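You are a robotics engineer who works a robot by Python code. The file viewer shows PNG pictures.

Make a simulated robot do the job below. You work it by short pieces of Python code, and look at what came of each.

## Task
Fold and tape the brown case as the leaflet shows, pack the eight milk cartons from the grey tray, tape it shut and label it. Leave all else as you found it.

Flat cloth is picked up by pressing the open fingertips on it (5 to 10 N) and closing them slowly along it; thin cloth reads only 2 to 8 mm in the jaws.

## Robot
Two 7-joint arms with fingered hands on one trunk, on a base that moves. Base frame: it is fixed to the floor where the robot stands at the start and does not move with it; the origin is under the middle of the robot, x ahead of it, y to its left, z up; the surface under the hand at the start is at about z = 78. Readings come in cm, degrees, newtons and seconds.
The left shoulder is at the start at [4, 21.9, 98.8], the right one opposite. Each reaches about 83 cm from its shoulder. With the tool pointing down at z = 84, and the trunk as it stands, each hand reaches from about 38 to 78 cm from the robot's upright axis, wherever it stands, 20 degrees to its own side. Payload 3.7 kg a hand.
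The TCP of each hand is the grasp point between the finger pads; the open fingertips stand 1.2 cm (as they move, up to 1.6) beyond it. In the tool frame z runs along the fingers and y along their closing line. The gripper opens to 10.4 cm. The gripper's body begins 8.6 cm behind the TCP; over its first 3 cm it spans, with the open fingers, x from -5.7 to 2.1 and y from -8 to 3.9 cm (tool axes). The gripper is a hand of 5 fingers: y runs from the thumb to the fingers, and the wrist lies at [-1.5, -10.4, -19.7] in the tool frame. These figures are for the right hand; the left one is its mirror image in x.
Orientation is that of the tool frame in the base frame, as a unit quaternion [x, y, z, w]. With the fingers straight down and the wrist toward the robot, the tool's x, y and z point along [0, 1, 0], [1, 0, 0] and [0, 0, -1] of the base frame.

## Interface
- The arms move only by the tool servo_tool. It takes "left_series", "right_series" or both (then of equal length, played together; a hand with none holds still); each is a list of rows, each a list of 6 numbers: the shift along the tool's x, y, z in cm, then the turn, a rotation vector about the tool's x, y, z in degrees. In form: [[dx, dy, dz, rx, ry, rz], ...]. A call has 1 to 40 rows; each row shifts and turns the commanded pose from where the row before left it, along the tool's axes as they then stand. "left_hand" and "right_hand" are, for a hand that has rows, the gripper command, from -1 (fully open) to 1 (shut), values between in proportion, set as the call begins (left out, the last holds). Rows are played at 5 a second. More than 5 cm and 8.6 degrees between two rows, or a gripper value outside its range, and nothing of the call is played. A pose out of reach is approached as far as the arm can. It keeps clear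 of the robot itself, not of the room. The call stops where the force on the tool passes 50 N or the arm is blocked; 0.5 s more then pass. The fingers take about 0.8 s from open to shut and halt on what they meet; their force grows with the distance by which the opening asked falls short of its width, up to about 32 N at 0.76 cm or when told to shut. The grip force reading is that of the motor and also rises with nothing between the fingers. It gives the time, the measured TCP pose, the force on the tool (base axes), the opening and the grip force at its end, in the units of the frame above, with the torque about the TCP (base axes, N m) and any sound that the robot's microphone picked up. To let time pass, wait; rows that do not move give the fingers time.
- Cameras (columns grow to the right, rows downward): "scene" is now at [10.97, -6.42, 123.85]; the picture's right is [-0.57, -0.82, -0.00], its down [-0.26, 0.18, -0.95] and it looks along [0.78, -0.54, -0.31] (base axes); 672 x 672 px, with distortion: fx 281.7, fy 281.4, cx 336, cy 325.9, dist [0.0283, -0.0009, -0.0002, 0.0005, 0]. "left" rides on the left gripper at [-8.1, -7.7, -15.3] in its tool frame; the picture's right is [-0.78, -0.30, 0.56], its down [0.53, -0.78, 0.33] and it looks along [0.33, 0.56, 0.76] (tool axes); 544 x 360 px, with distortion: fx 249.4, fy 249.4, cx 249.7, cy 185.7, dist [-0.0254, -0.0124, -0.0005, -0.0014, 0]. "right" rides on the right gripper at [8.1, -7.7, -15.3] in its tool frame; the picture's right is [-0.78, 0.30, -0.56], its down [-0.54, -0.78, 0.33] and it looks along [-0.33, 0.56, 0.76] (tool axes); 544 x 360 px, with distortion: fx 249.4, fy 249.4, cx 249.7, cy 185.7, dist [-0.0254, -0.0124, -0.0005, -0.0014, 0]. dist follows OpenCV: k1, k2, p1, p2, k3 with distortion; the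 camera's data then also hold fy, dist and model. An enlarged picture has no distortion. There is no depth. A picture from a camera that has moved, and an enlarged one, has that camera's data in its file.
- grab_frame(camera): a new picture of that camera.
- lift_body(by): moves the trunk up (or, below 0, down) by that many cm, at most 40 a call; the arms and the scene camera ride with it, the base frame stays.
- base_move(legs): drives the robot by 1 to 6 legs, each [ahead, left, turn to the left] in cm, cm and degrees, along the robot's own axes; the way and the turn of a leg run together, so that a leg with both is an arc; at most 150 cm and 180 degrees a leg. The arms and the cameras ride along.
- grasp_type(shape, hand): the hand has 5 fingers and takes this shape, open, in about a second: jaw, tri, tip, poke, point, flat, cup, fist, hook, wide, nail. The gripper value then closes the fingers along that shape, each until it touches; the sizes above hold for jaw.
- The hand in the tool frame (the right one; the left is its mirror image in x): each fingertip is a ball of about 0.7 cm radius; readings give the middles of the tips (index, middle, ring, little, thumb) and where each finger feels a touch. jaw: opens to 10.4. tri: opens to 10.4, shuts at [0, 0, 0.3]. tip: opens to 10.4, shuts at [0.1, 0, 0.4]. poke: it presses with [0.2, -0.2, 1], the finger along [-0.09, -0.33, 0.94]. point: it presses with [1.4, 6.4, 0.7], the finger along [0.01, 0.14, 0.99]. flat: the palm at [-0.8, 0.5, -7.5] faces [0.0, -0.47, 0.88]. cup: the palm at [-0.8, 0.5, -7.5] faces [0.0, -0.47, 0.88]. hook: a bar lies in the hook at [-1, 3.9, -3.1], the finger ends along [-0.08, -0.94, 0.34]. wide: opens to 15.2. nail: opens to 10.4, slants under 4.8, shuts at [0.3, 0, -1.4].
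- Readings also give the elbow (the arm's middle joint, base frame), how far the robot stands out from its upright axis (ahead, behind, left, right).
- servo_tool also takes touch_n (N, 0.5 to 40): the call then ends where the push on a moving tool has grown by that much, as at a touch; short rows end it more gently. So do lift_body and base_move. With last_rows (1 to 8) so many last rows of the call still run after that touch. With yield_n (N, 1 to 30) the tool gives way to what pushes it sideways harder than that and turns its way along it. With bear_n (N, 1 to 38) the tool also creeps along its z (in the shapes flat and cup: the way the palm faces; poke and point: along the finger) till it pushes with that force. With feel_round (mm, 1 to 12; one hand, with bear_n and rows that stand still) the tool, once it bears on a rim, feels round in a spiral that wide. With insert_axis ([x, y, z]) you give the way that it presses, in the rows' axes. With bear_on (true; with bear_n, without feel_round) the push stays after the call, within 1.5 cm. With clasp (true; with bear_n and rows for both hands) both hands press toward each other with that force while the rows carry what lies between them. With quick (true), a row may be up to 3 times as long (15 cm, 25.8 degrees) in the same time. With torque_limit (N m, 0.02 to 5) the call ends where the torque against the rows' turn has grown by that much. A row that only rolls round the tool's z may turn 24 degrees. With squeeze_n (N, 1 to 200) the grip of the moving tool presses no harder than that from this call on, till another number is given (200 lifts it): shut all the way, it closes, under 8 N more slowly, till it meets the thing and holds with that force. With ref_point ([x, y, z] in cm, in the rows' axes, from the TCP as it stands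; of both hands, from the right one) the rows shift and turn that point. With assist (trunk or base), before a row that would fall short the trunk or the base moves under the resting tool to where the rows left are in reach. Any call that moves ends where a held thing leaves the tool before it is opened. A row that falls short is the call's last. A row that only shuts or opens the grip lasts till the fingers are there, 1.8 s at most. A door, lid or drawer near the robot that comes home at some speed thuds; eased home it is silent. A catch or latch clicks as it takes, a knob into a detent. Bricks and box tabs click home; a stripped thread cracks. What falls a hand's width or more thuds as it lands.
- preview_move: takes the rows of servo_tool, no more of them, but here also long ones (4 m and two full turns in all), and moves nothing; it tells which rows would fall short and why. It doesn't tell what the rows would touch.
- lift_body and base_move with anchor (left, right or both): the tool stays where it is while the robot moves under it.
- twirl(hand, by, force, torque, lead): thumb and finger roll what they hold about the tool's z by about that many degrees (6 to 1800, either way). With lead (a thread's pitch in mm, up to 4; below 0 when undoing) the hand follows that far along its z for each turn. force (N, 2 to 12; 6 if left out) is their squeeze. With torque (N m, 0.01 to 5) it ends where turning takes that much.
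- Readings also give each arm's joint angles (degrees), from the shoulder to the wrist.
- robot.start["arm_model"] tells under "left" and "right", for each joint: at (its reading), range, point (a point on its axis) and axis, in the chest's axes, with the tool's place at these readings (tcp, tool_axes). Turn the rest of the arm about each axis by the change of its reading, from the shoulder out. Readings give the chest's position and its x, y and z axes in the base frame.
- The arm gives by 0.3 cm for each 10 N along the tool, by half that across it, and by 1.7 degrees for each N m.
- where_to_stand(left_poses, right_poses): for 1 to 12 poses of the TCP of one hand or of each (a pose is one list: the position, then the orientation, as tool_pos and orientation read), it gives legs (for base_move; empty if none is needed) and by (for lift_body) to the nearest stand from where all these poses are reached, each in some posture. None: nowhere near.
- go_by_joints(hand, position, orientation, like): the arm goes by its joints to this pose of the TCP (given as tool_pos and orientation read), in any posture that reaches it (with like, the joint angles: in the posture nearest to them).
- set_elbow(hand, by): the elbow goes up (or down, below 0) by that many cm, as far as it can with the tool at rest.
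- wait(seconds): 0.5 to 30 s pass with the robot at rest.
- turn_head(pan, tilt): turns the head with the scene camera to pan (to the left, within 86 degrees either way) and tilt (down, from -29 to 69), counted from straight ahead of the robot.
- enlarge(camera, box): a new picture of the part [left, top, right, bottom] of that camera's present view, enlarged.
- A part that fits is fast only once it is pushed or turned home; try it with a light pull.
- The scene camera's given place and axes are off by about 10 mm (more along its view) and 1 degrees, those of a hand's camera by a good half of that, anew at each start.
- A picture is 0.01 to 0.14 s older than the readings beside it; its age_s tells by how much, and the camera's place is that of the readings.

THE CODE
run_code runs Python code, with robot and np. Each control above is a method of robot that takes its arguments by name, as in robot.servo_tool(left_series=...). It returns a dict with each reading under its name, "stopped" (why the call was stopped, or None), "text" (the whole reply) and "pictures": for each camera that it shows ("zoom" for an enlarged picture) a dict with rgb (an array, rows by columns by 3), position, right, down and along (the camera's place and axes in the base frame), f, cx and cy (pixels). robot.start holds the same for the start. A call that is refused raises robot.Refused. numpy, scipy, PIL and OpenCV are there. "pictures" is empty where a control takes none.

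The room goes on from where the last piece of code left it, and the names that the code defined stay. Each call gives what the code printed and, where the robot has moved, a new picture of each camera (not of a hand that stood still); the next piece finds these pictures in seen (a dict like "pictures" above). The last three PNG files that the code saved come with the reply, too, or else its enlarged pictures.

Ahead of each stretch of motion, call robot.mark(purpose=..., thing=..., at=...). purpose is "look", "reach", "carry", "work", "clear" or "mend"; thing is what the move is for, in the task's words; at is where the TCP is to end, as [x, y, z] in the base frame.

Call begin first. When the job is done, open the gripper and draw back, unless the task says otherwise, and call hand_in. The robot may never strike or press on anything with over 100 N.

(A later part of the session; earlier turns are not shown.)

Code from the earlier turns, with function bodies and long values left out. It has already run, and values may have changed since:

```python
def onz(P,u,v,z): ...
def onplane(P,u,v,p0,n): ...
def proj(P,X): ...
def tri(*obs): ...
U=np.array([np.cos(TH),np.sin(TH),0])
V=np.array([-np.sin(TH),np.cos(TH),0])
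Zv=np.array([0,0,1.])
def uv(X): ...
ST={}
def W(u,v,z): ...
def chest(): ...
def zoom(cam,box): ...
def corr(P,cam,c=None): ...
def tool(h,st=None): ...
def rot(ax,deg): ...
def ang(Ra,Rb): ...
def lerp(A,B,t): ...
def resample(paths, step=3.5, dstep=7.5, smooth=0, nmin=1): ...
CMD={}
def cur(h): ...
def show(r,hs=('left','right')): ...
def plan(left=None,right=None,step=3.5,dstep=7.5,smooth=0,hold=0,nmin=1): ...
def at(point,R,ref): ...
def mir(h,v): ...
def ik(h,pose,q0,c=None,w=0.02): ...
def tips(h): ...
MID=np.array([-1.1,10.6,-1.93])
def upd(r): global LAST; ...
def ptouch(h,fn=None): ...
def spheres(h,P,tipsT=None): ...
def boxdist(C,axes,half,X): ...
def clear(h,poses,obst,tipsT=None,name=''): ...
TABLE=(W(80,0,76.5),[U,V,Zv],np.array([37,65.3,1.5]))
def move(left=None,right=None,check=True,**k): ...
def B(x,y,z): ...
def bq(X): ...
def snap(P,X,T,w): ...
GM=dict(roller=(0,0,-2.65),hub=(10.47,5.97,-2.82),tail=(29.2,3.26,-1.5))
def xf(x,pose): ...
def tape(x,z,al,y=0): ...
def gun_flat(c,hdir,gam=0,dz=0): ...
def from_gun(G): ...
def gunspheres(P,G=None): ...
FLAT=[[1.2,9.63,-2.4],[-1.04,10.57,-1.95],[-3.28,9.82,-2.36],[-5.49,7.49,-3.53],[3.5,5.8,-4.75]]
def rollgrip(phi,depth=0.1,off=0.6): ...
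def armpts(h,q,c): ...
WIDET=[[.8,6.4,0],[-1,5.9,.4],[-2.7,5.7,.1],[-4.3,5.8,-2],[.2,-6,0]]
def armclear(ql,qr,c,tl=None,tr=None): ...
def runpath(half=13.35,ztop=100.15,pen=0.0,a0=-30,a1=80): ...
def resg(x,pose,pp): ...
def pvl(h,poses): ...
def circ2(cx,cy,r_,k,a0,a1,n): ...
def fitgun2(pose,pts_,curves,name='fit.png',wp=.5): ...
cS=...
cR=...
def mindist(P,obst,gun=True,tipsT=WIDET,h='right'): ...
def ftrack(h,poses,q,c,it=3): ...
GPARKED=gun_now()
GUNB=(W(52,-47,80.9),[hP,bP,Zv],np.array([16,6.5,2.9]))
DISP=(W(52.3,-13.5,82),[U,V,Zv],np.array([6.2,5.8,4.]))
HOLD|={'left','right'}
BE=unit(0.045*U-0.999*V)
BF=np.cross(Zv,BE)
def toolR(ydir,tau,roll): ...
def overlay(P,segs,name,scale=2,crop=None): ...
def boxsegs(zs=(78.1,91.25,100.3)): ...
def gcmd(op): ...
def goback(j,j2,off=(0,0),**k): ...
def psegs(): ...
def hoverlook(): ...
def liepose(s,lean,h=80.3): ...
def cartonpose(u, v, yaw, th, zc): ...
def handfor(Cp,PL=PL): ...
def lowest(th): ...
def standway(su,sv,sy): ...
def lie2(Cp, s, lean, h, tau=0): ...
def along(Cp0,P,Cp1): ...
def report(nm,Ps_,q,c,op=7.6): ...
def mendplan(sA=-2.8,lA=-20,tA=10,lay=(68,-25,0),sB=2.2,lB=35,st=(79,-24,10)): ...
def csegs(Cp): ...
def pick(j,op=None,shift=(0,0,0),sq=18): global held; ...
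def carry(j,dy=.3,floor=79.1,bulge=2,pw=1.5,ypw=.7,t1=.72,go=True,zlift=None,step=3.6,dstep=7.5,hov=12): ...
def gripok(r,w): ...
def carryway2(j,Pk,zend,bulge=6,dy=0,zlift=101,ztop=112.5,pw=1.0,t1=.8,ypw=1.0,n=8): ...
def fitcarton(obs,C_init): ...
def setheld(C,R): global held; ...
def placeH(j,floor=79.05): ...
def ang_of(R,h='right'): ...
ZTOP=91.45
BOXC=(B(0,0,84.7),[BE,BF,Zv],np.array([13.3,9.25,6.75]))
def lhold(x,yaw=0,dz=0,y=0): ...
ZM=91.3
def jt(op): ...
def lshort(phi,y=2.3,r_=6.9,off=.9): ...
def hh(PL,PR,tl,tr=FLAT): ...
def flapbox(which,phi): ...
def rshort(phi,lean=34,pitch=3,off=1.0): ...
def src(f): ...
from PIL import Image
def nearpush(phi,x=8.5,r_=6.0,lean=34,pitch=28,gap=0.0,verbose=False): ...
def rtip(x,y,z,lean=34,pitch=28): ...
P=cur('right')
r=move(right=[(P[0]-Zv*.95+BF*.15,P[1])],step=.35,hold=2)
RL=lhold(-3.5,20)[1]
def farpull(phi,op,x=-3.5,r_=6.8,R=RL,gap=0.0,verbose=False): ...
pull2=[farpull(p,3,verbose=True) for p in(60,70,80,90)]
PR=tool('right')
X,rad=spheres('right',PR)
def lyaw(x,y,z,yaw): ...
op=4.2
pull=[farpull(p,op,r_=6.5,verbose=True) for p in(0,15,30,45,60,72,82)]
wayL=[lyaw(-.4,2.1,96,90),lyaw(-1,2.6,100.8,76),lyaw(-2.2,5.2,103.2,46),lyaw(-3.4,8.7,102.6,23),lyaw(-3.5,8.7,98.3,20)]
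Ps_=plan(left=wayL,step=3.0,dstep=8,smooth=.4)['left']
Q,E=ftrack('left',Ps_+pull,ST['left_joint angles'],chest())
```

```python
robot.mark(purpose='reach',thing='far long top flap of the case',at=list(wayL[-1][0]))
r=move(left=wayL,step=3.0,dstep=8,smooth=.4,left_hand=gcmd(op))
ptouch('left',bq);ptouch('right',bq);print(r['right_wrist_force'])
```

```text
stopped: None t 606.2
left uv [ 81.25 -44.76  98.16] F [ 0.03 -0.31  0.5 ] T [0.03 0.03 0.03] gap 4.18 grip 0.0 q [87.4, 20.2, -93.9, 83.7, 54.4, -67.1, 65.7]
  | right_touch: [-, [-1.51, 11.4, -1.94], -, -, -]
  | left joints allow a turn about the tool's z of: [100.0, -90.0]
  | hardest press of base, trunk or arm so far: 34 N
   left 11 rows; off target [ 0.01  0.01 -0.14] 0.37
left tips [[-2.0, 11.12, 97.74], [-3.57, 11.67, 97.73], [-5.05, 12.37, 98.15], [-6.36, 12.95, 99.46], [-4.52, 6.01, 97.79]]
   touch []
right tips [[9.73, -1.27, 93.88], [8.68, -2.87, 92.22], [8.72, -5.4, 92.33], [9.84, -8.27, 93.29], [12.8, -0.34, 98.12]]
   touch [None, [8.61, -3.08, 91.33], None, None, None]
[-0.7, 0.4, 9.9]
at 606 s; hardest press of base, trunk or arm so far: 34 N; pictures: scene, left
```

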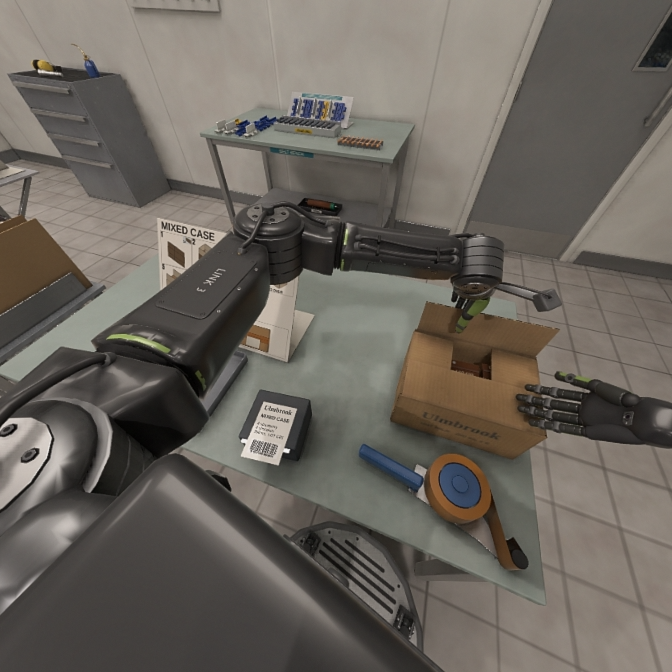

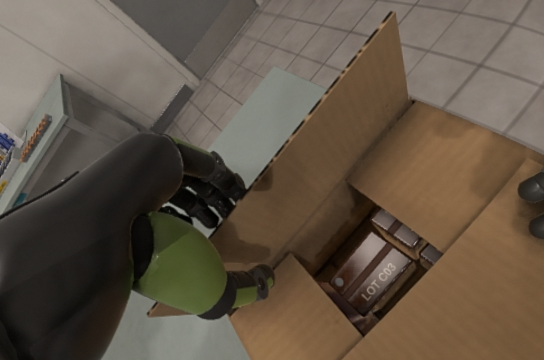

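```python
robot.mark(purpose='work',thing='far long top flap of the case',at=list(lhold(-3.5,20)[0]))
r=move(left=pull+[(B(-3.5,.25,92.9),RL)],step=1.4,smooth=.3,hold=2)
ptouch('left',bq);ptouch('right',bq);print(r['right_wrist_force'])
z=zoom('scene',[380,280,600,470]);Image.fromarray(z['rgb']).save('z.png')
```

```text
stopped: None t 608.7
left uv [ 72.74 -45.06  93.27] F [1.38 1.07 4.5 ] T [-0.01 -0.08  0.05] gap 4.03 grip 0.0 q [83.0, 22.3, -97.8, 100.8, 44.2, -72.5, 82.4]
  | left_mean force: [2.08, -1.18, 3.97]
  | left_touch: [[-0.96, 2.36, 1.15], -, -, -, -]
  | right_mean force: [-0.27, -0.06, 7.14]
  | right_touch: [-, [-1.51, 11.42, -2.0], -, -, -]
  | left joints allow a turn about the tool's z of: [150.0, -130.0]
  | hardest press of base, trunk or arm so far: 34 N
   left 10 rows; off target [-0.05  0.09  0.37] 0.58
left tips [[-2.21, 2.1, 92.94], [-3.65, 3.15, 92.83], [-5.13, 3.86, 93.23], [-6.46, 4.44, 94.52], [-4.6, -2.51, 92.89]]
   touch [[-1.87, 2.09, 92.14], None, None, None, None]
right tips [[9.65, -1.23, 93.85], [8.99, -2.89, 92.2], [8.64, -5.36, 92.29], [9.76, -8.23, 93.24], [12.74, -0.32, 98.09]]
   touch [None, [8.58, -3.04, 91.27], None, None, None]
[-1.5, -1.2, 7.7]
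at 609 s; hardest press of base, trunk or arm so far: 34 N; pictures: scene, left, z.png
```

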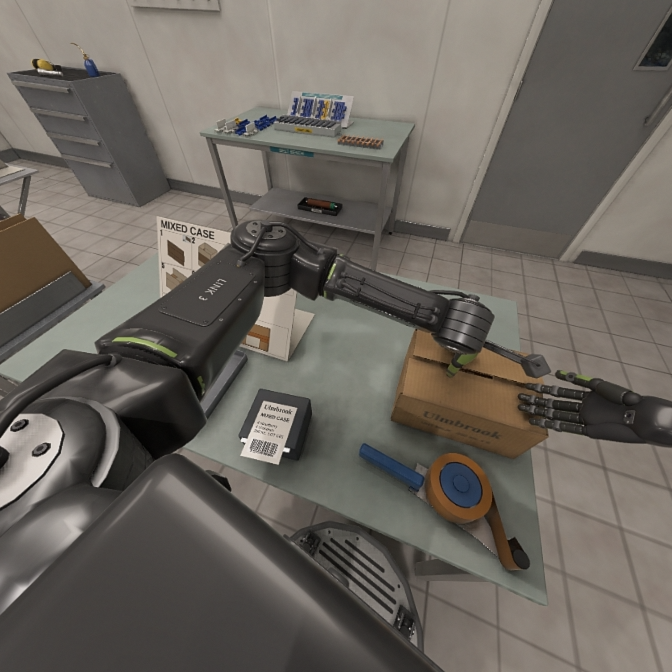

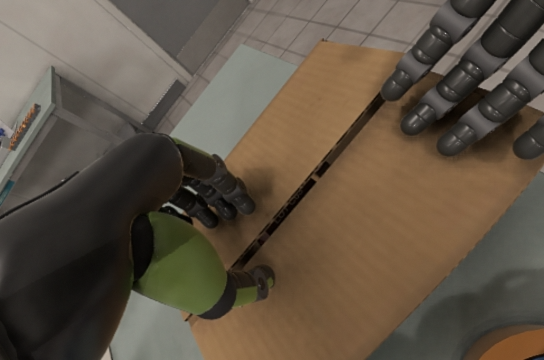

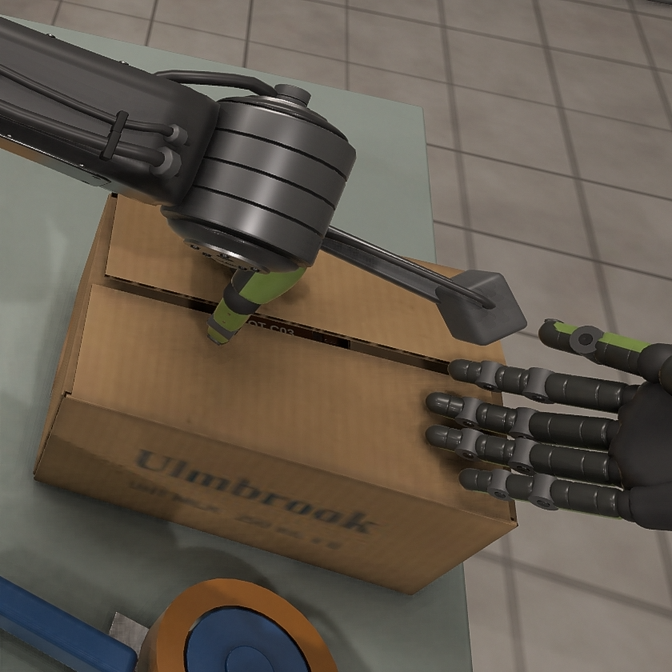

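```python
Rh=rot(RL[:,0],-2.0)@RL
print(bq(B(0,0,0)+Rh@np.array([0,-2.8,.3])).round(2),bq(B(0,0,0)+RL@np.array([0,-2.8,.3])).round(2))
if (Rh@np.array([0,-2.8,.3]))[2]>(RL@np.array([0,-2.8,.3]))[2]: Rh=rot(RL[:,0],2.0)@RL
r=move(left=[(B(-3.5,.25,91.9),Rh)],step=.35,hold=2)
ptouch('left',bq);ptouch('right',bq);print(r['right_mean force'])
z=zoom('scene',[380,280,600,470]);Image.fromarray(z['rgb']).save('z.png')
```

```text
[-0.95 -2.62 -0.4 ] [-0.96 -2.63 -0.3 ]
stopped: None t 610.2
left uv [ 72.76 -45.37  92.61] F [-2.16  2.31 10.5 ] T [-0.01  0.06 -0.05] gap 4.27 grip 0.1 q [81.9, 22.1, -98.4, 101.1, 41.1, -72.2, 84.0]
  | left_mean force: [-0.51, 1.93, 10.7]
  | left_touch: [[-0.92, 3.11, 1.11], [0.85, 2.7, 1.25], -, -, [-0.32, -3.32, 1.21]]
  | right_mean force: [-0.89, -1.29, 7.32]
  | right_touch: [-, [-1.42, 11.38, -1.79], -, -, -]
  | left joints allow a turn about the tool's z of: [50.0, -140.0]
  | hardest press of base, trunk or arm so far: 34 N
   left 5 rows; off target [-0.03 -0.22  0.71] 0.49
left tips [[-1.56, 2.69, 92.29], [-3.31, 3.18, 92.41], [-4.83, 3.86, 92.65], [-6.18, 4.4, 93.95], [-4.28, -2.49, 92.14]]
   touch [[-1.34, 2.85, 91.61], [-3.14, 3.07, 91.44], None, None, [-4.09, -2.99, 91.29]]
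right tips [[9.68, -1.32, 93.69], [8.68, -3.03, 92.05], [8.67, -5.44, 92.12], [9.78, -8.31, 93.07], [12.75, -0.42, 97.94]]
   touch [None, [8.44, -3.01, 91.2], None, None, None]
[-0.89, -1.29, 7.32]
at 610 s; hardest press of base, trunk or arm so far: 34 N; pictures: scene, left, z.png
```

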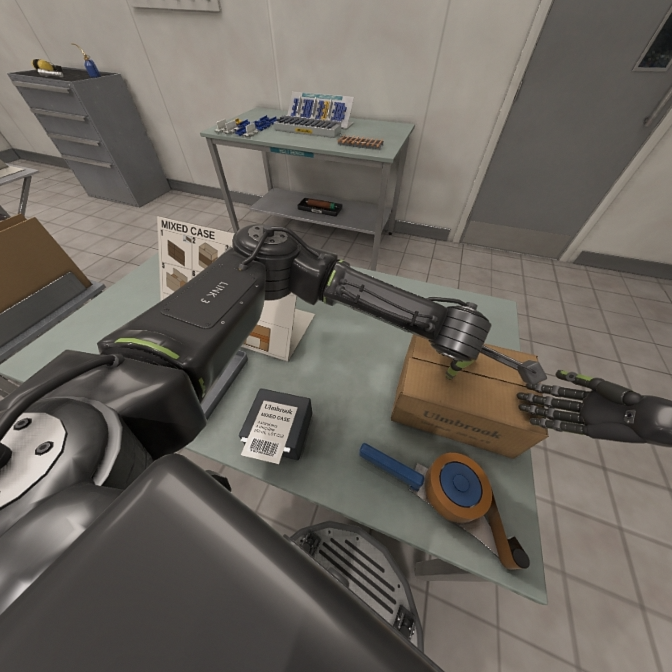

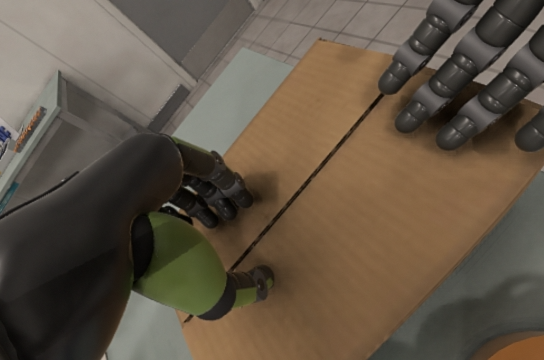

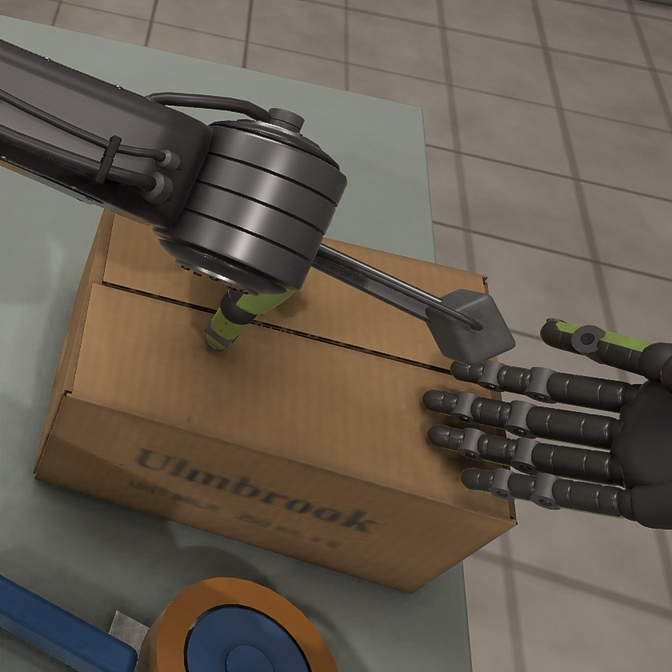

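```python
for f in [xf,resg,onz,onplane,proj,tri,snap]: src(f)
print(cS[0][0][:2],len(cS),len(cR))
Zg=corr(zoom('scene',[340,400,560,600]),'scene')
o,A=GPARKED
print([(k,proj(Zg,o+A@np.array(GM[k]))[0].round()) for k in GM])
segs=[[o+A@x for x in circ2(10.47,5.97,rr_,-2.45,0,360,40)[0]] for rr_ in(5.38,3.88)]
overlay(Zg,segs+boxsegs((78.1,91.3)),'a.png',1)
Image.fromarray(Zg['rgb']).save('b.png')
print(uv(BE),uv(BF),bq(o+A@[10.47,5.97,0]))
```

```text
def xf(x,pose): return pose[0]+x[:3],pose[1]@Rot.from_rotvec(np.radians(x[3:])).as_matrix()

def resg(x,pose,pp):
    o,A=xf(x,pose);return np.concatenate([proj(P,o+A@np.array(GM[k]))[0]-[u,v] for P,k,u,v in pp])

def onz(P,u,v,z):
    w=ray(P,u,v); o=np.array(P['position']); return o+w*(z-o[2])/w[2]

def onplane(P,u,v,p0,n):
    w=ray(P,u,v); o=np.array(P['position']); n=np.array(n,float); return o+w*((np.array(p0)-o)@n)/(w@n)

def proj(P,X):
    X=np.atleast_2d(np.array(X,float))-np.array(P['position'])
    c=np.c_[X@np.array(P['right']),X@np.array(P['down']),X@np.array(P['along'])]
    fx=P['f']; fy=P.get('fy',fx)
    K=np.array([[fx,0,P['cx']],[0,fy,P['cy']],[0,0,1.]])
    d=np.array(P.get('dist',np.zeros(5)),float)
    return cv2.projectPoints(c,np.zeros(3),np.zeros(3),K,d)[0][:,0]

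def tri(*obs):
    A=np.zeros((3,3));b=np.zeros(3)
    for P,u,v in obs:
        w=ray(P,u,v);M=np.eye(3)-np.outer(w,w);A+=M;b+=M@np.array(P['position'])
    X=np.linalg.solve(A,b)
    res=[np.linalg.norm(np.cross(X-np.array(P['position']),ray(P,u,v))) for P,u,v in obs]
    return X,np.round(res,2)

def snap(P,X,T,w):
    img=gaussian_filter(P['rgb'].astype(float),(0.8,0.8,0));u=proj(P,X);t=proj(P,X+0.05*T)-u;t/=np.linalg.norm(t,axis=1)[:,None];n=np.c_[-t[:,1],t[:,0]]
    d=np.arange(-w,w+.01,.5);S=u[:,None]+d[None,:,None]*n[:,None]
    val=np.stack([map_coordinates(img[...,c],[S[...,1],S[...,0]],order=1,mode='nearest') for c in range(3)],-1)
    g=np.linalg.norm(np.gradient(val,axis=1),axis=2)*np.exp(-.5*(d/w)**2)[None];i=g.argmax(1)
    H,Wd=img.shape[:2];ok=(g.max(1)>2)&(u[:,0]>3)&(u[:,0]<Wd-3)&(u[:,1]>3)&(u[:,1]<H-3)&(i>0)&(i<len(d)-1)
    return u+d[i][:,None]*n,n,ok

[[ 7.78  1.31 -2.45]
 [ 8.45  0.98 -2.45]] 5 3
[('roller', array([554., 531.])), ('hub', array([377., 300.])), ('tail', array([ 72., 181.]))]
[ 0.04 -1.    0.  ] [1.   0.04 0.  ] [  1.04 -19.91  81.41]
at 610 s; hardest press of base, trunk or arm so far: 34 N; pictures: a.png, b.png
```

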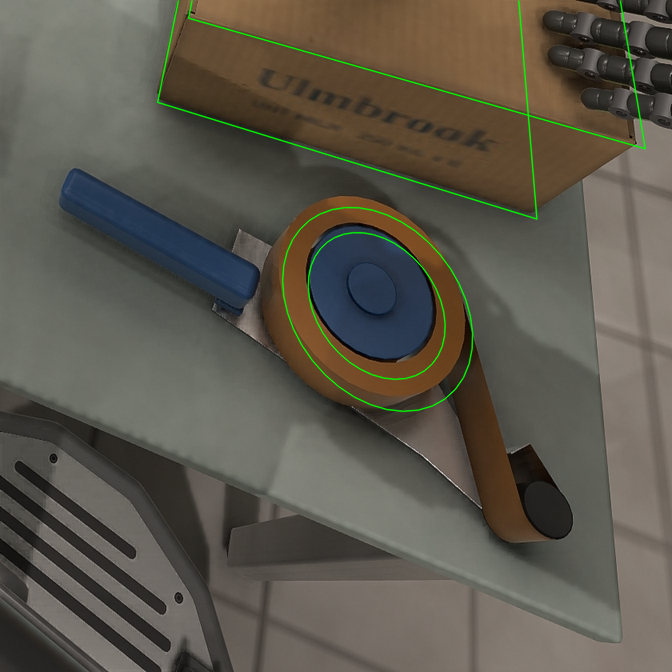

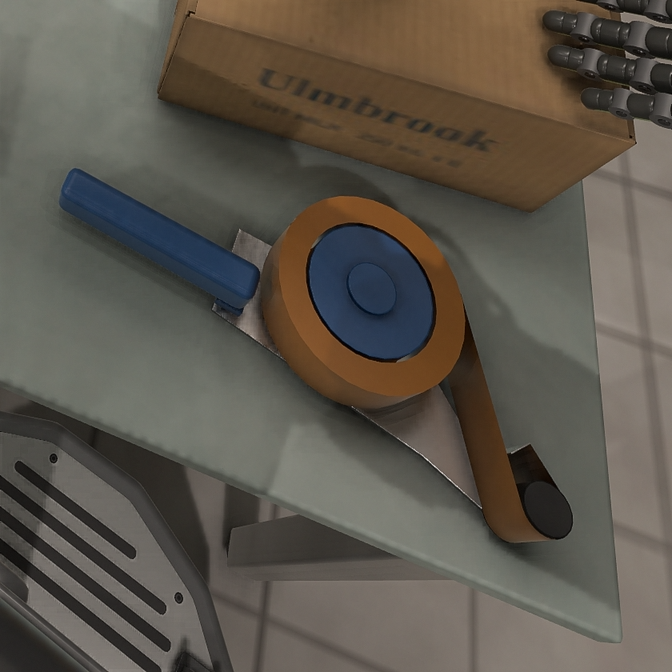

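```python
pp=[(Zg,'hub',372,289),(Zg,'roller',547,509)]
print(uv(onz(Zg,372,289,83.72)),uv(onz(Zg,547,509,83.55)),uv(onz(Zg,72,178,82.4)))
hubm=onz(Zg,372,289,83.72);rolm=onz(Zg,547,509,83.55);d=hubm-rolm;print(np.linalg.norm(d[:2]),np.hypot(10.47,5.97))
# direction of the handle
a1=onz(Zg,72,178,82.4);a2=onz(Zg,248,281,82.4);print('handle',np.degrees(np.arctan2(*uv(a1-a2)[1::-1])),'from hub-roller',np.degrees(np.arctan2(*uv(d)[1::-1]))+np.degrees(np.arctan2(5.97,10.47)))
for nm,(u,v,z_) in dict(bl=(158,97,78.1),br=(532,212,78.1),tr=(636,143,91.3),tl=(187,13,91.3)).items(): print(nm,bq(onz(Zg,u,v,z_)).round(2))
PL_=corr(robot.grab_frame(camera='left')['pictures']['left'],'left');PR_=corr(robot.grab_frame(camera='right')['pictures']['right'],'right')
ZL=corr(zoom('left',[290,10,544,200]),'left')
seam=[[B(-13,0,91.4),B(13,0,91.4)]]
overlay(PL_,[[np.array(a)*(1-t)+np.array(b)*t for a,b in zip(s_[:-1],s_[1:]) for t in np.linspace(0,1,8)] for s_ in boxsegs((78.1,91.4))+seam],'a.png',2)
overlay(PR_,[[np.array(a)*(1-t)+np.array(b)*t for a,b in zip(s_[:-1],s_[1:]) for t in np.linspace(0,1,8)] for s_ in boxsegs((78.1,91.4))+seam],'b.png',2)
Zc=corr(zoom('scene',[380,300,580,470]),'scene');overlay(Zc,boxsegs((78.1,91.4))+seam,'c.png',1)
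```

```text
[ 53.57 -50.36  83.72] [ 46.14 -59.85  83.55] [ 53.83 -31.59  82.4 ]
12.049193708500582 12.052460329741807
handle 80.26319612803074 from hub-roller 81.64035975374614
bl [-13.26  -8.81  78.1 ]
br [12.99 -8.84 78.1 ]
tr [12.82 -9.03 91.3 ]
tl [-13.37  -8.9   91.3 ]
at 610 s; hardest press of base, trunk or arm so far: 34 N; pictures: a.png, b.png, c.png
```

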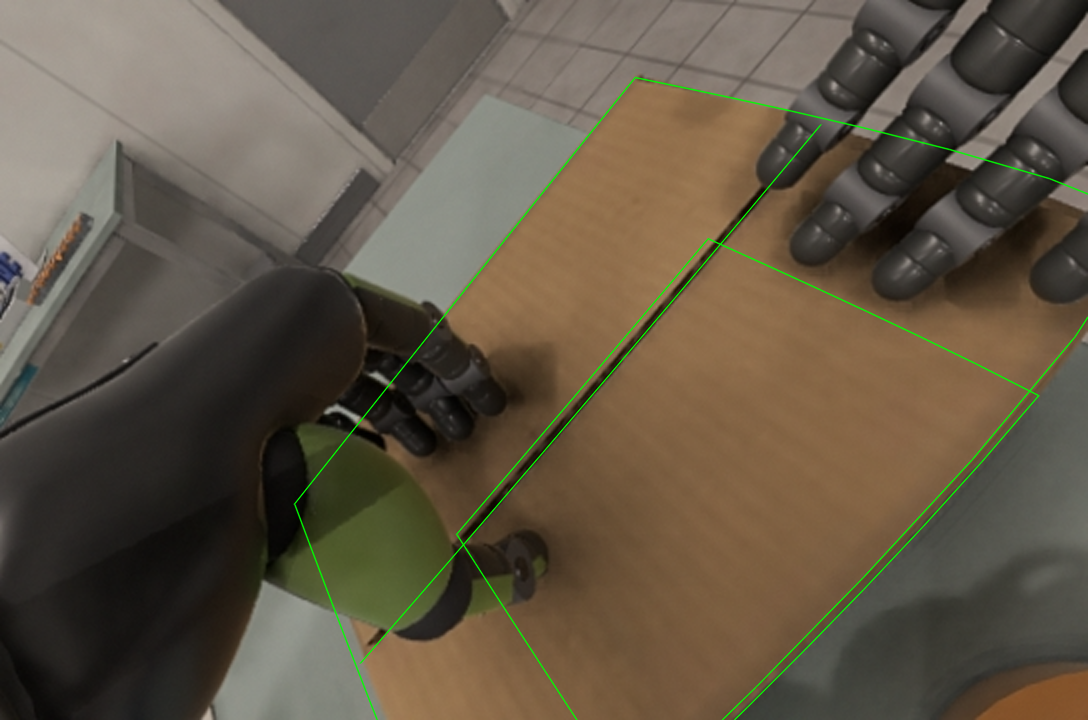

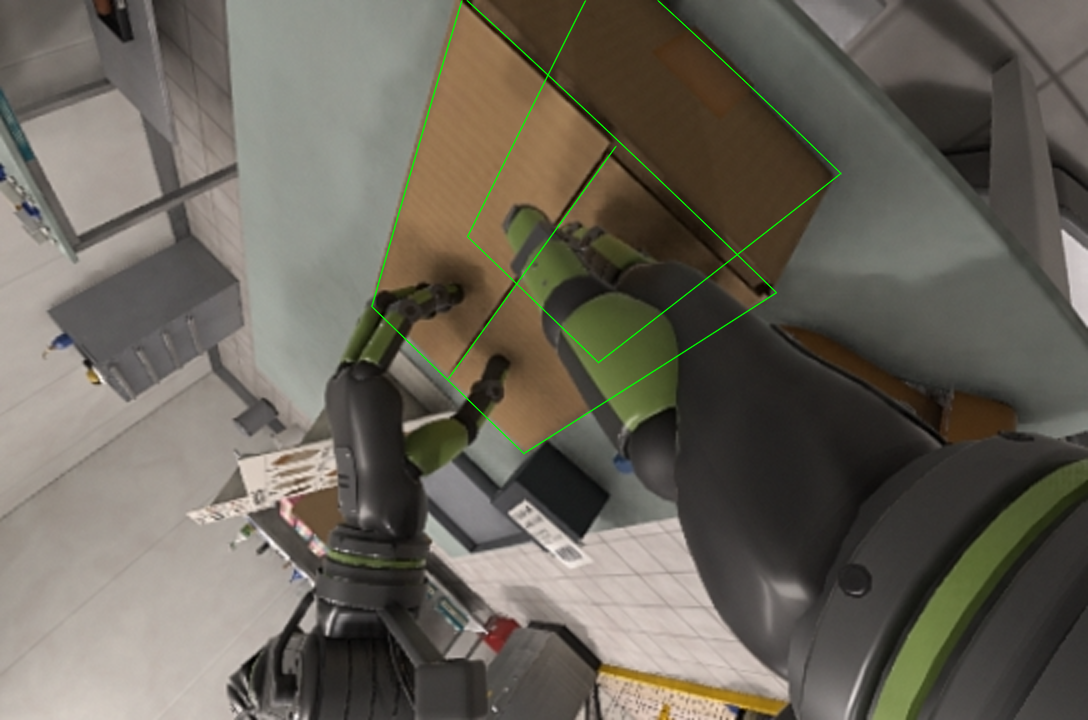

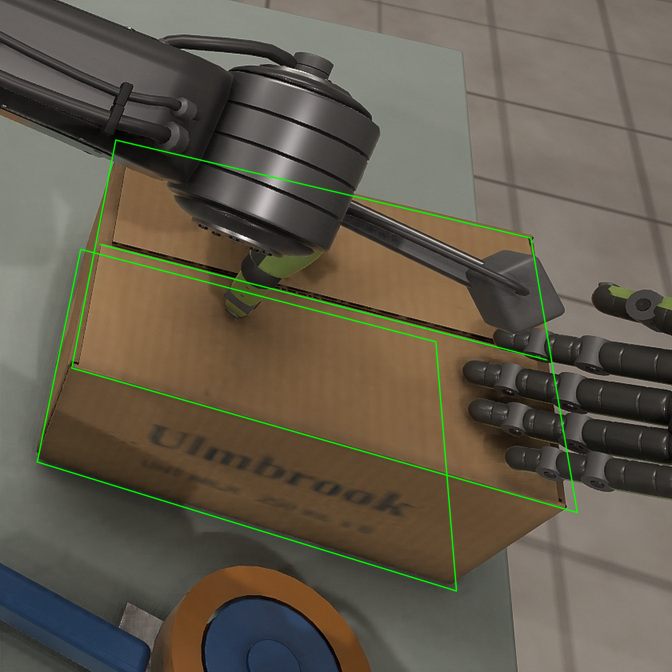

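```python
th=np.radians(81);hP=U*np.cos(th)+V*np.sin(th);bP=np.cross(-Zv,hP);hubP=W(53.35,-50.4,80.9)
GPARK=gun_flat(hubP-10.47*hP-5.97*bP,hP);print(uv(GPARK[0]))
c=chest();qr=ST['right_joint angles']
def dense2(Ps,st=2,ds=5): return resample({'r':list(Ps)},st,ds,0,1)['r']
for phi in(32,40,48):
    GHAND=rollgrip(phi,depth=.3);PK=from_gun(GPARK)
    app=dense2([tool('right'),(tool('right')[0]+Zv*4,tool('right')[1]),(PK[0]+Zv*15-U*2,PK[1]),PK],3,7)
    Q,E=ftrack('right',app,qr,c);print(phi,'pick',Q[-1].round(),E.max().round(2),Q[:,5].max().round())
    RP=[tape(*p) for p in runpath(half=13.1,ztop=ZTOP,a0=-28,a1=68)];RP+=[tape(-14.3,85.65,34)]
    for q0 in([7,18,-23,82,78,46,6],[25,35,-61,82,106,71,7]):
        q,er=ik('right',RP[0],q0,c);D=dense2(RP);Q,E=ftrack('right',D,q,c)
        cl=np.array([mindist(P,[BOXC,DISP,TABLE],False)[0] for P in D]).min(0)
        ar=np.array([[(boxdist(*o,armpts('right',q_,c)[0])-armpts('right',q_,c)[1]).min() for o in [BOXC,DISP,TABLE]] for q_ in Q]).min(0)
        gl=np.array([[(boxdist(*o,gunspheres(P)[0])-gunspheres(P)[1]).min() for o in [DISP,TABLE]] for P in D]).min(0)
        print('   ',q.round(),round(er,2),'E',E.max().round(2),'min',Q.min(0).round(),'max',Q.max(0).round(),'hand',cl.round(1),'arm',ar.round(1),'gun',gl.round(1))
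```

```text
[ 45.82 -59.81  80.9 ]
32 pick [ 16.  41. -51. 122.  40. -60.  -2.] 0.0 -60.0
    [  7.  19. -24.  82.  76.  46.   6.] 0.0 E 0.0 min [  6.  -8. -56.  70.  34.  26. -78.] max [ 15.  23. -18. 100.  85.  55.   1.] hand [-0.1  3.7  3. ] arm [ 5.  10.3  3.4] gun [13.   5.9]
    [ 25.  36. -62.  82. 104.  72.   6.] 0.0 E 0.0 min [  25.   -0.  -89.   70.   77.   52. -101.] max [ 37.  42. -59. 100. 110.  74.   2.] hand [-0.1  3.7  3. ] arm [ 5.  10.3  3.4] gun [13.   5.9]
40 pick [ 18.  42. -55. 124.  32. -60.  11.] 0.0 -60.0
    [  6.  17. -21.  85.  83.  44.   4.] 0.0 E 0.0 min [  5.  -9. -58.  66.  37.  34. -75.] max [ 16.  20. -16. 100.  94.  60.  -2.] hand [0.  2.1 2.8] arm [5.1 9.1 2.8] gun [13.   5.9]
    [ 24.  36. -60.  85. 110.  71.   7.] 0.0 E 0.0 min [ 24.  -3. -90.  66.  78.  58. -93.] max [ 37.  41. -57. 100. 116.  79.   4.] hand [0.  2.1 2.8] arm [5.1 9.1 2.8] gun [13.   5.9]
48 pick [ 20.  43. -60. 126.  23. -61.  25.] 0.63 -61.0
    [  5.  15. -19.  89.  91.  42.   0.] 0.0 E 0.0 min [  5. -11. -60.  62.  41.  39. -72.] max [ 17.  18. -15. 101. 104.  64.  -5.] hand [0.3 0.6 2.2] arm [5.  7.8 2.2] gun [13.   5.9]
    [ 23.  36. -58.  89. 115.  70.   8.] 0.0 E 0.0 min [ 24.  -6. -90.  62.  79.  64. -86.] max [ 37.  40. -55. 101. 122.  83.   5.] hand [0.3 0.6 2.2] arm [5.  7.8 2.2] gun [13.   5.9]
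at 610 s; hardest press of base, trunk or arm so far: 34 N; pictures: none, as the robot has not moved
```

```python
GHAND=rollgrip(40,depth=.3);PK=from_gun(GPARK)
RP=[tape(*p) for p in runpath(half=13.1,ztop=ZTOP,a0=-28,a1=68)];RP+=[tape(-14.3,85.65,34)]
for P in RP:
    X,rad=spheres('right',P,WIDET);d=boxdist(*BOXC,X)-rad;print(d.argmin(),d.min().round(1),end=' | ')
print()
P0=tool('right');HOV=(PK[0]+Zv*13.5-U*1.2,PK[1])
m=lerp(P0,HOV,.5);m=(m[0]+Zv*4+BE*2.5-BF*1.5,m[1])
wayR=[(P0[0]+Zv*3+BE*.7-BF*1,lerp(P0,HOV,.08)[1]),m,HOV]
Ps_=plan(right=wayR,step=3.0,dstep=8,smooth=.6)['right'];print(len(Ps_),ang(P0[1],HOV[1]))
clear('right',Ps_,[BOXC,GUNB],FLAT)
PL=tool('left');print([hh(PL,P,jt(4.2)) for P in Ps_],hh(PL,HOV,jt(4.2),WIDET))
Q,E=ftrack('right',Ps_+dense2([HOV,PK]),ST['right_joint angles'],chest());print(Q[::2].round(),E.max())
print([armclear(ST['left_joint angles'],q,chest(),jt(4.2),FLAT) for q in Q[::2]])
pvl('right',Ps_+[PK])
```

```text
17 3.3 | 17 3.8 | 17 3.9 | 17 4.0 | 17 4.0 | 17 4.0 | 17 4.0 | 17 3.9 | 17 3.9 | 17 3.9 | 17 3.9 | 17 3.7 | 16 2.4 | 16 0.0 | 
18 141.22095004021187
 right [[ 1.4  2.1  2.5  2.8  3.1  3.4  3.6  3.9  4.1  4.4  4.6  4.8  4.9  5.   4.9  4.8  4.6  4.7]
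 [13.1 13.7 13.9 14.1 14.3 14.5 14.6 14.8 14.9 15.  15.  15.  14.9 14.5 13.9 13.1 12.3 11.5]]
[10.6, 10.7, 10.5, 10.2, 9.8, 8.7, 7.5, 6.2, 4.9, 3.7, 2.6, 1.9, 1.9, 2.1, 3.1, 3.4, 4.2, 5.3] 5.3
[[ 32.  36. -18.  95.  96. -81.  97.]
 [ 34.  37. -18.  97.  95. -85.  86.]
 [ 35.  39. -20. 101.  93. -87.  74.]
 [ 35.  40. -21. 105.  90. -88.  64.]
 [ 35.  41. -23. 111.  86. -88.  54.]
 [ 34.  42. -26. 118.  81. -88.  46.]
 [ 34.  42. -30. 125.  74. -86.  38.]
 [ 32.  42. -35. 132.  64. -85.  30.]
 [ 31.  42. -42. 138.  53. -83.  23.]
 [ 27.  42. -47. 139.  43. -79.  18.]
 [ 23.  43. -49. 135.  38. -73.  15.]
 [ 19.  42. -51. 130.  35. -67.  12.]
 [ 16.  42. -53. 124.  32. -60.  10.]] 1.6631283328064874e-07
[10.8, 10.7, 10.0, 7.7, 5.2, 2.8, 2.1, 3.2, 4.3, 6.3, 7.3, 8.4, 10.7]
19 every row is in reach
at 610 s; hardest press of base, trunk or arm so far: 34 N; pictures: scene
```

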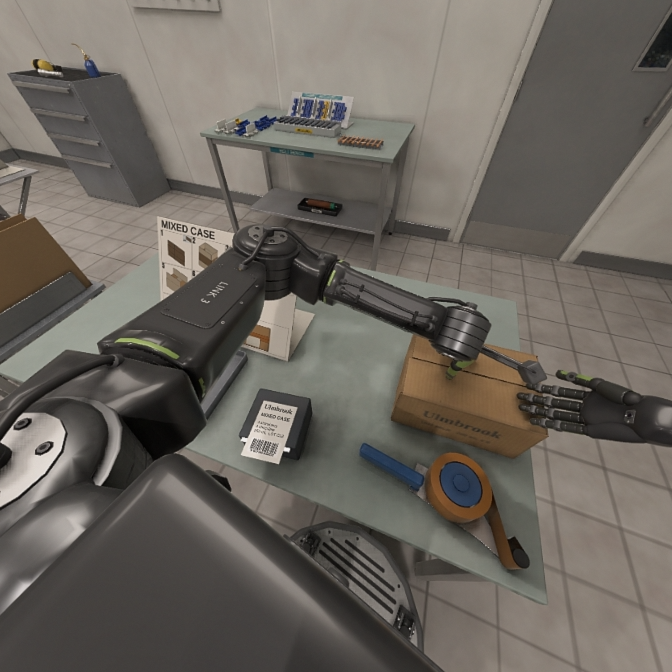

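```python
best=[]
for dz in(0,1.5,3):
  for dx in(2.5,5):
    for dy in(-1.5,-4):
        m=lerp(P0,HOV,.5);m=(m[0]+Zv*dz+BE*dx+BF*dy,m[1])
        w_=[(P0[0]+Zv*2.6+BE*1-BF*1.3,lerp(P0,HOV,.08)[1]),m,HOV]
        Ps_=plan(right=w_,step=3.0,dstep=8.3,smooth=.6)['right']
        Q,E=ftrack('right',Ps_,ST['right_joint angles'],chest())
        print(dz,dx,dy,len(Ps_),min(hh(PL,P,jt(4.2)) for P in Ps_),np.array([mindist(P,[BOXC],False,FLAT)[0] for P in Ps_])[1:].min().round(1),Q[:,3].max().round(),E.max().round(2))
```

```text
0 2.5 -1.5 18 3.2 1.0 141.0 0.0
0 2.5 -4 18 4.0 1.0 141.0 0.0
0 5 -1.5 18 3.8 1.0 141.0 0.0
0 5 -4 18 4.4 1.0 141.0 0.0
1.5 2.5 -1.5 18 2.7 1.6 141.0 0.0
1.5 2.5 -4 18 3.4 1.6 141.0 0.0
1.5 5 -1.5 18 3.4 1.6 141.0 0.0
1.5 5 -4 18 3.9 1.6 141.0 0.0
3 2.5 -1.5 18 2.2 1.8 141.0 0.0
3 2.5 -4 18 2.6 1.8 141.0 0.0
3 5 -1.5 18 2.9 1.8 141.0 0.0
3 5 -4 18 3.1 1.8 141.0 0.0
at 610 s; hardest press of base, trunk or arm so far: 34 N; pictures: none, as the robot has not moved
```

```python
robot.mark(purpose='work',thing='long top flaps: hold both shut across the seam',at=list(tool('left')[0]))
r=upd(robot.servo_tool(left_series=[[0]*6]*3,bear_n=14,bear_on=True));show(r,['left']);CMD.pop('left',None);HOLD.add('left')
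m=lerp(P0,HOV,.5);m=(m[0]+Zv*1.5+BE*5-BF*2.5,m[1])
wayR=[(P0[0]+Zv*2.6+BE*1-BF*1.3,lerp(P0,HOV,.08)[1]),m,HOV]
CMD.pop('right',None);HOLD.discard('right')
robot.mark(purpose='reach',thing='tape gun',at=list(PK[0]))
r=move(right=wayR,step=3.0,dstep=8.3,smooth=.6)
print(r['left_wrist_force']);ptouch('left',bq)
```

```text
stopped: None t 611.3
left uv [ 72.78 -45.34  92.56] F [-1.29  1.39 14.1 ] T [ 0.06  0.23 -0.01] gap 4.49 grip 9.2 q [81.8, 22.1, -98.4, 101.0, 41.0, -72.2, 83.9]
  | left_mean force: [-0.23, 1.39, 12.56]
  | left_still pressing with: 14
  | left_touch: [[-0.92, 3.14, 1.17], [1.0, 2.67, 1.21], -, -, [-0.44, -3.29, 1.17]]
  | right_mean force: [-0.69, -1.49, 7.25]
  | right_touch: [-, [-1.49, 11.42, -1.9], -, -, -]
  | left joints allow a turn about the tool's z of: [50.0, -140.0]
  | hardest press of base, trunk or arm so far: 34 N
stopped: None t 615.3
right uv [ 51.46 -49.97  94.1 ] F [0.2  0.75 0.2 ] T [0.   0.   0.04] gap 0.0 grip 0.2 q [29.9, 40.9, -45.0, 141.0, 46.8, -84.0, 20.0]
  | left_still pressing with: 14
  | left_touch: [-, [1.12, 2.4, 1.1], -, -, [-0.38, -2.29, 1.05]]
  | right joints allow a turn about the tool's z of: [10.0, -140.0]
  | hardest press of base, trunk or arm so far: 34 N
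   right 17 rows; off target [-0.1   0.14 -0.  ] 1.31
[0.4, -1.1, 13.1]
left tips [[-1.89, 2.82, 92.31], [-3.52, 3.35, 92.3], [-4.89, 4.12, 92.53], [-6.24, 4.66, 93.82], [-4.04, -1.35, 92.35]]
   touch [None, [-3.56, 3.13, 91.46], None, None, [-3.76, -1.79, 91.36]]
at 615 s; hardest press of base, trunk or arm so far: 34 N; pictures: scene, right, left
```

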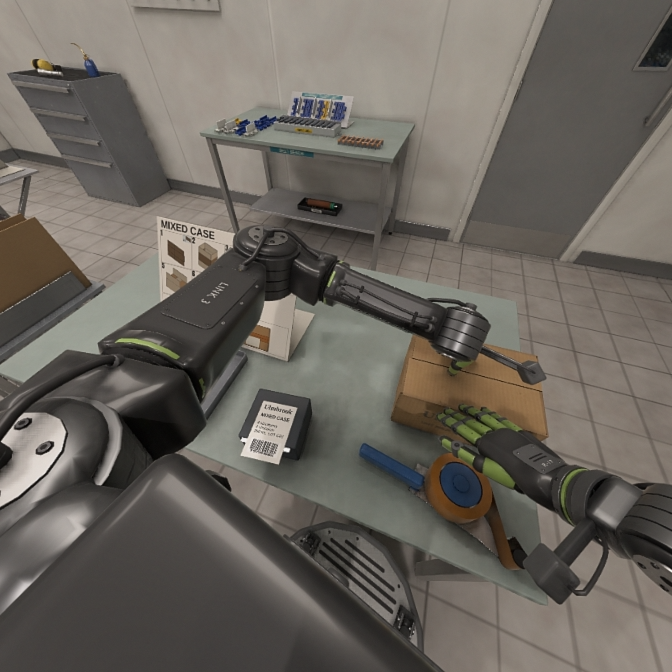

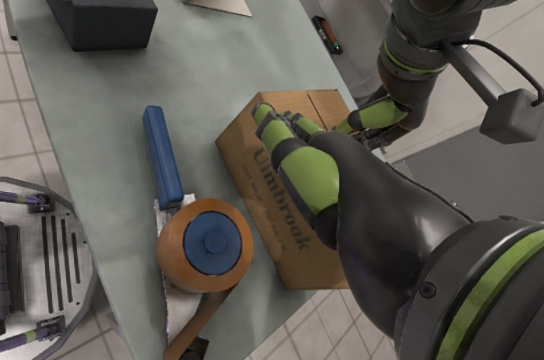

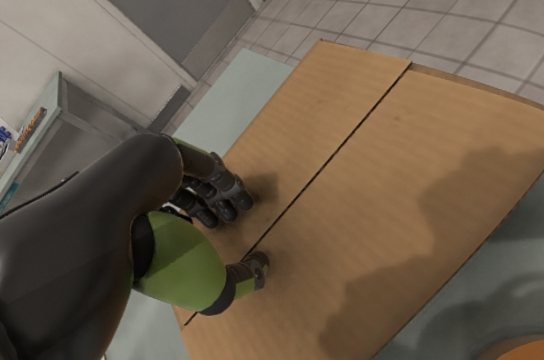

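```python
print(ST['left_finger_gap'],ST['left_grip_force'],ST['left_fingertips'])
r=upd(robot.grasp_type(shape='wide',hand='right'));show(r)
ptouch('left',bq);ptouch('right',bq);print(ST['right_fingertips'])
ZgR=corr(zoom('right',[110,90,380,360]),'right');ZgS=corr(zoom('scene',[340,400,560,600]),'scene')
o,A=GPARK
for P in(ZgS,ZgR): print([(k,proj(P,o+A@np.array(GM[k]))[0].round()) for k in GM])
segs=[[o+A@x for x in circ2(10.47,5.97,rr_,-2.45,0,360,40)[0]] for rr_ in(5.38,3.88)]
overlay(ZgR,segs+boxsegs((78.1,91.3)),'a.png',1)
```

```text
3.88 0.9 [[-0.56, 2.71, 0.29], [1.15, 2.65, 0.27], [2.7, 2.91, 0.03], [4.14, 3.0, -1.27], [0.02, -1.94, 0.07]]
stopped: None t 616.2
left uv [ 73.01 -45.29  92.48] F [ 1.7   0.12 13.4 ] T [ 0.02  0.16 -0.01] gap 3.88 grip 0.8 q [81.7, 22.1, -98.4, 100.9, 40.6, -71.9, 84.1]
right uv [ 51.48 -49.92  94.13] F [-0.51  0.87  0.2 ] T [0.   0.02 0.01] gap 12.77 grip 0.0 q [29.9, 40.8, -45.0, 141.0, 46.8, -84.1, 20.0]
  | left_still pressing with: 14
  | left_touch: [-, [1.08, 2.36, 1.08], -, -, [-0.52, -2.25, 1.15]]
  | hardest press of base, trunk or arm so far: 34 N
left tips [[-1.89, 2.82, 92.3], [-3.52, 3.35, 92.29], [-4.89, 4.12, 92.52], [-6.24, 4.66, 93.81], [-4.04, -1.35, 92.34]]
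   touch [None, [-3.53, 3.08, 91.47], None, None, [-3.61, -1.8, 91.26]]
right tips [[-5.27, -15.04, 95.55], [-4.16, -13.79, 95.41], [-2.69, -12.92, 95.65], [-0.85, -12.12, 97.73], [4.12, -27.78, 95.16]]
   touch []
[[0.54, 8.32, -1.48], [-1.11, 8.61, -1.38], [-2.8, 8.38, -1.65], [-4.7, 7.84, -3.77], [1.09, -7.49, -0.94]]
[('roller', array([547., 518.])), ('hub', array([372., 294.])), ('tail', array([ 69., 182.]))]
[('roller', array([200., 360.])), ('hub', array([236., 197.])), ('tail', array([159.,  22.]))]
at 616 s; hardest press of base, trunk or arm so far: 34 N; pictures: scene, right, a.png
```

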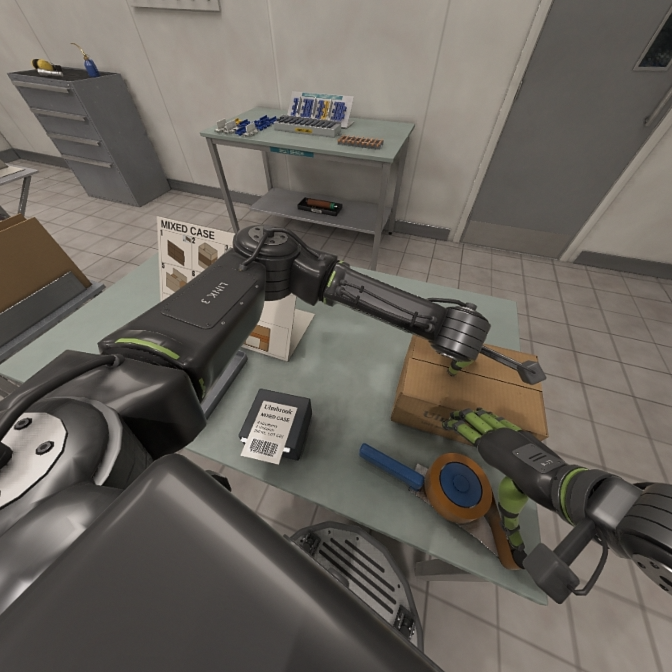

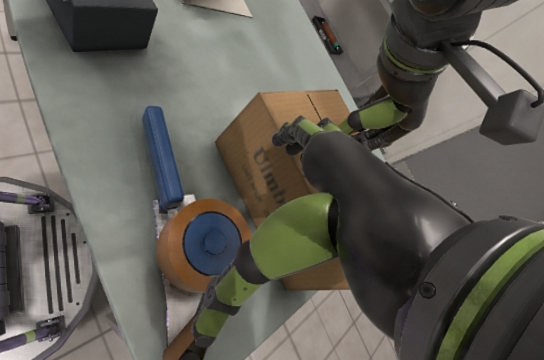

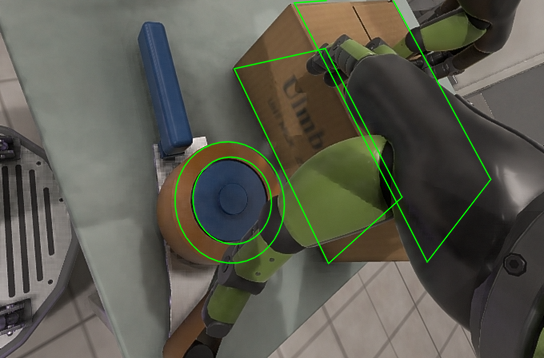

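```python
Z2=corr(zoom('right',[170,195,270,290]),'right');Image.fromarray(Z2['rgb']).save('b.png')
GP=fitgun2(GPARK,[(ZgS,'hub',372,289),(ZgS,'roller',547,509)],[(ZgS,[circ2(10.47,5.97,5.38,-2.45,0,340,30),circ2(10.47,5.97,3.88,-2.45,0,340,30)]),(Z2,[circ2(10.47,5.97,3.88,-2.45,-120,60,24),circ2(10.47,5.97,5.38,-2.45,-120,40,24)])],name='a.png')
print(uv(GP[0]),uv(GP[0]+GP[1]@[10.47,5.97,0]),uv(GP[1][:,0]),uv(GP[1][:,2]))
print(proj(Z2,GPARK[0]+GPARK[1]@np.array(GM['hub'])))
```

```text
[ 46.16 -59.89  80.93] [ 53.72 -50.51  80.5 ] [ 0.16  0.99 -0.03] [-0.02 -0.03 -1.  ]
[[263.75 173.24]]
at 616 s; hardest press of base, trunk or arm so far: 34 N; pictures: b.png, a.png
```

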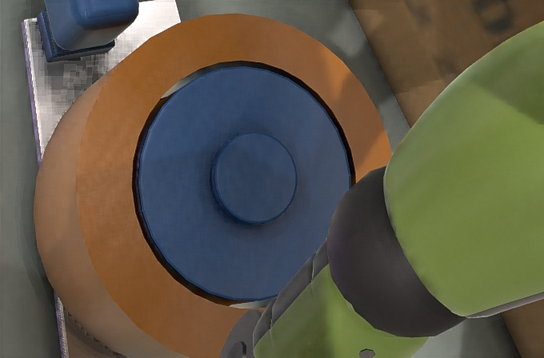

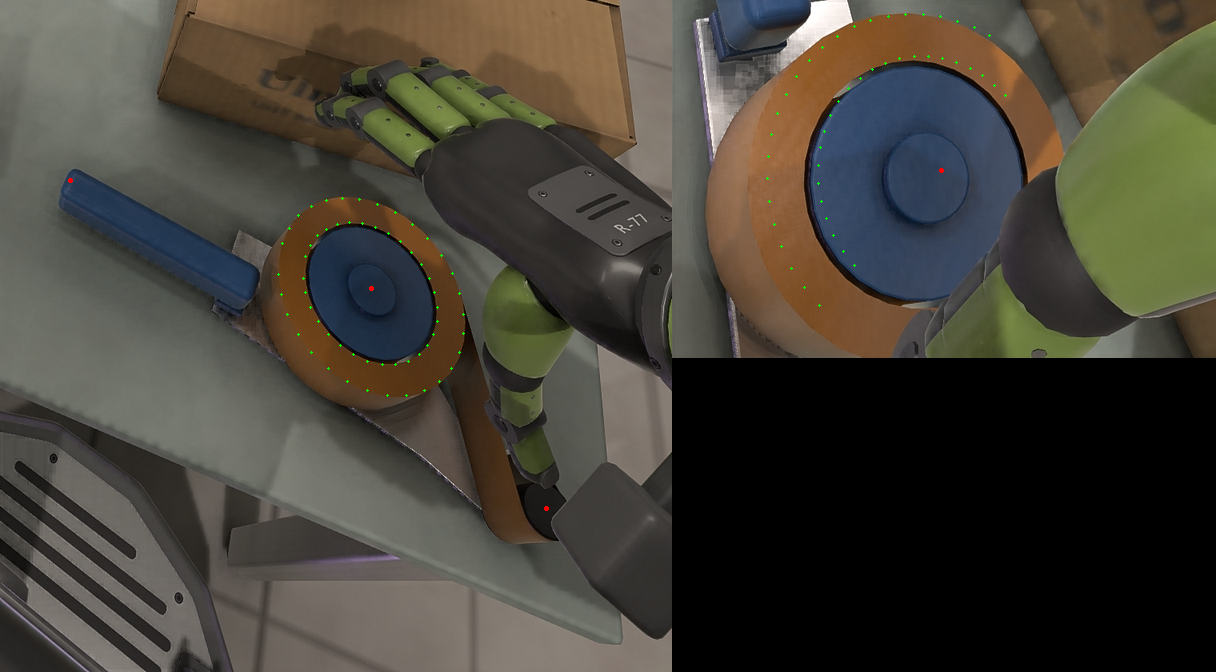

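```python
print('right',uv(onz(Z2,256,178,83.72)),'scene',uv(onz(ZgS,372,289,83.72)));X,res=tri((Z2,256,178),(ZgS,372,289));print(uv(X),res)
print('cam',uv(Z2['position']))
# case corners seen by the right camera
print('case bl',bq(onz(ZgR,234,69,78.1)).round(2))
Z3=corr(zoom('right',[190,70,350,176]),'right');Image.fromarray(Z3['rgb']).save('a.png')
```

```text
right [ 53.04 -50.43  83.72] scene [ 53.63 -50.35  83.72]
[ 53.86 -50.58  82.52] [0.21 0.21]
cam [ 39.61 -49.39 110.22]
case bl [-13.14  -9.2   78.1 ]
at 616 s; hardest press of base, trunk or arm so far: 34 N; pictures: a.png
```

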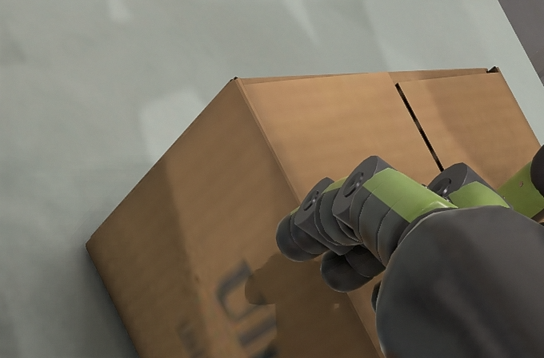

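```python
hubP=W(53.15,-50.42,80.9);GPARK=gun_flat(hubP-10.47*hP-5.97*bP,hP);PK=from_gun(GPARK)
robot.mark(purpose='reach',thing='tape gun',at=list(PK[0]))
r=move(right=[(PK[0]+Zv*8-U*.3,PK[1]),(PK[0]+Zv*4.3,PK[1])],step=2.6,smooth=.4,right_hand=-0.66)
ptouch('right',bq)
o,A=GPARK;print('tips from hub',[round(float(np.linalg.norm((t-hubP)[:2])),2) for t in tips('right')])
```

```text
stopped: None t 617.6
right uv [ 52.58 -50.27  84.93] F [-0.31  0.19 -0.4 ] T [-0.02 -0.04  0.  ] gap 12.71 grip 0.0 q [19.3, 42.2, -50.5, 130.7, 34.6, -67.8, 12.2]
  | left_still pressing with: 14
  | left_touch: [-, [1.04, 2.51, 1.14], -, -, [-0.45, -2.18, 1.09]]
  | right joints allow a turn about the tool's z of: [100.0, -140.0]
  | hardest press of base, trunk or arm so far: 34 N
   right 4 rows; off target [ 0.01 -0.13  0.03] 0.51
right tips [[-4.05, -15.21, 85.3], [-2.81, -13.97, 85.25], [-1.66, -12.98, 85.52], [-0.19, -12.24, 87.69], [5.11, -25.67, 85.33]]
   touch []
tips from hub [6.6, 6.74, 7.11, 7.44, 7.39]
at 618 s; hardest press of base, trunk or arm so far: 34 N; pictures: scene, right
```

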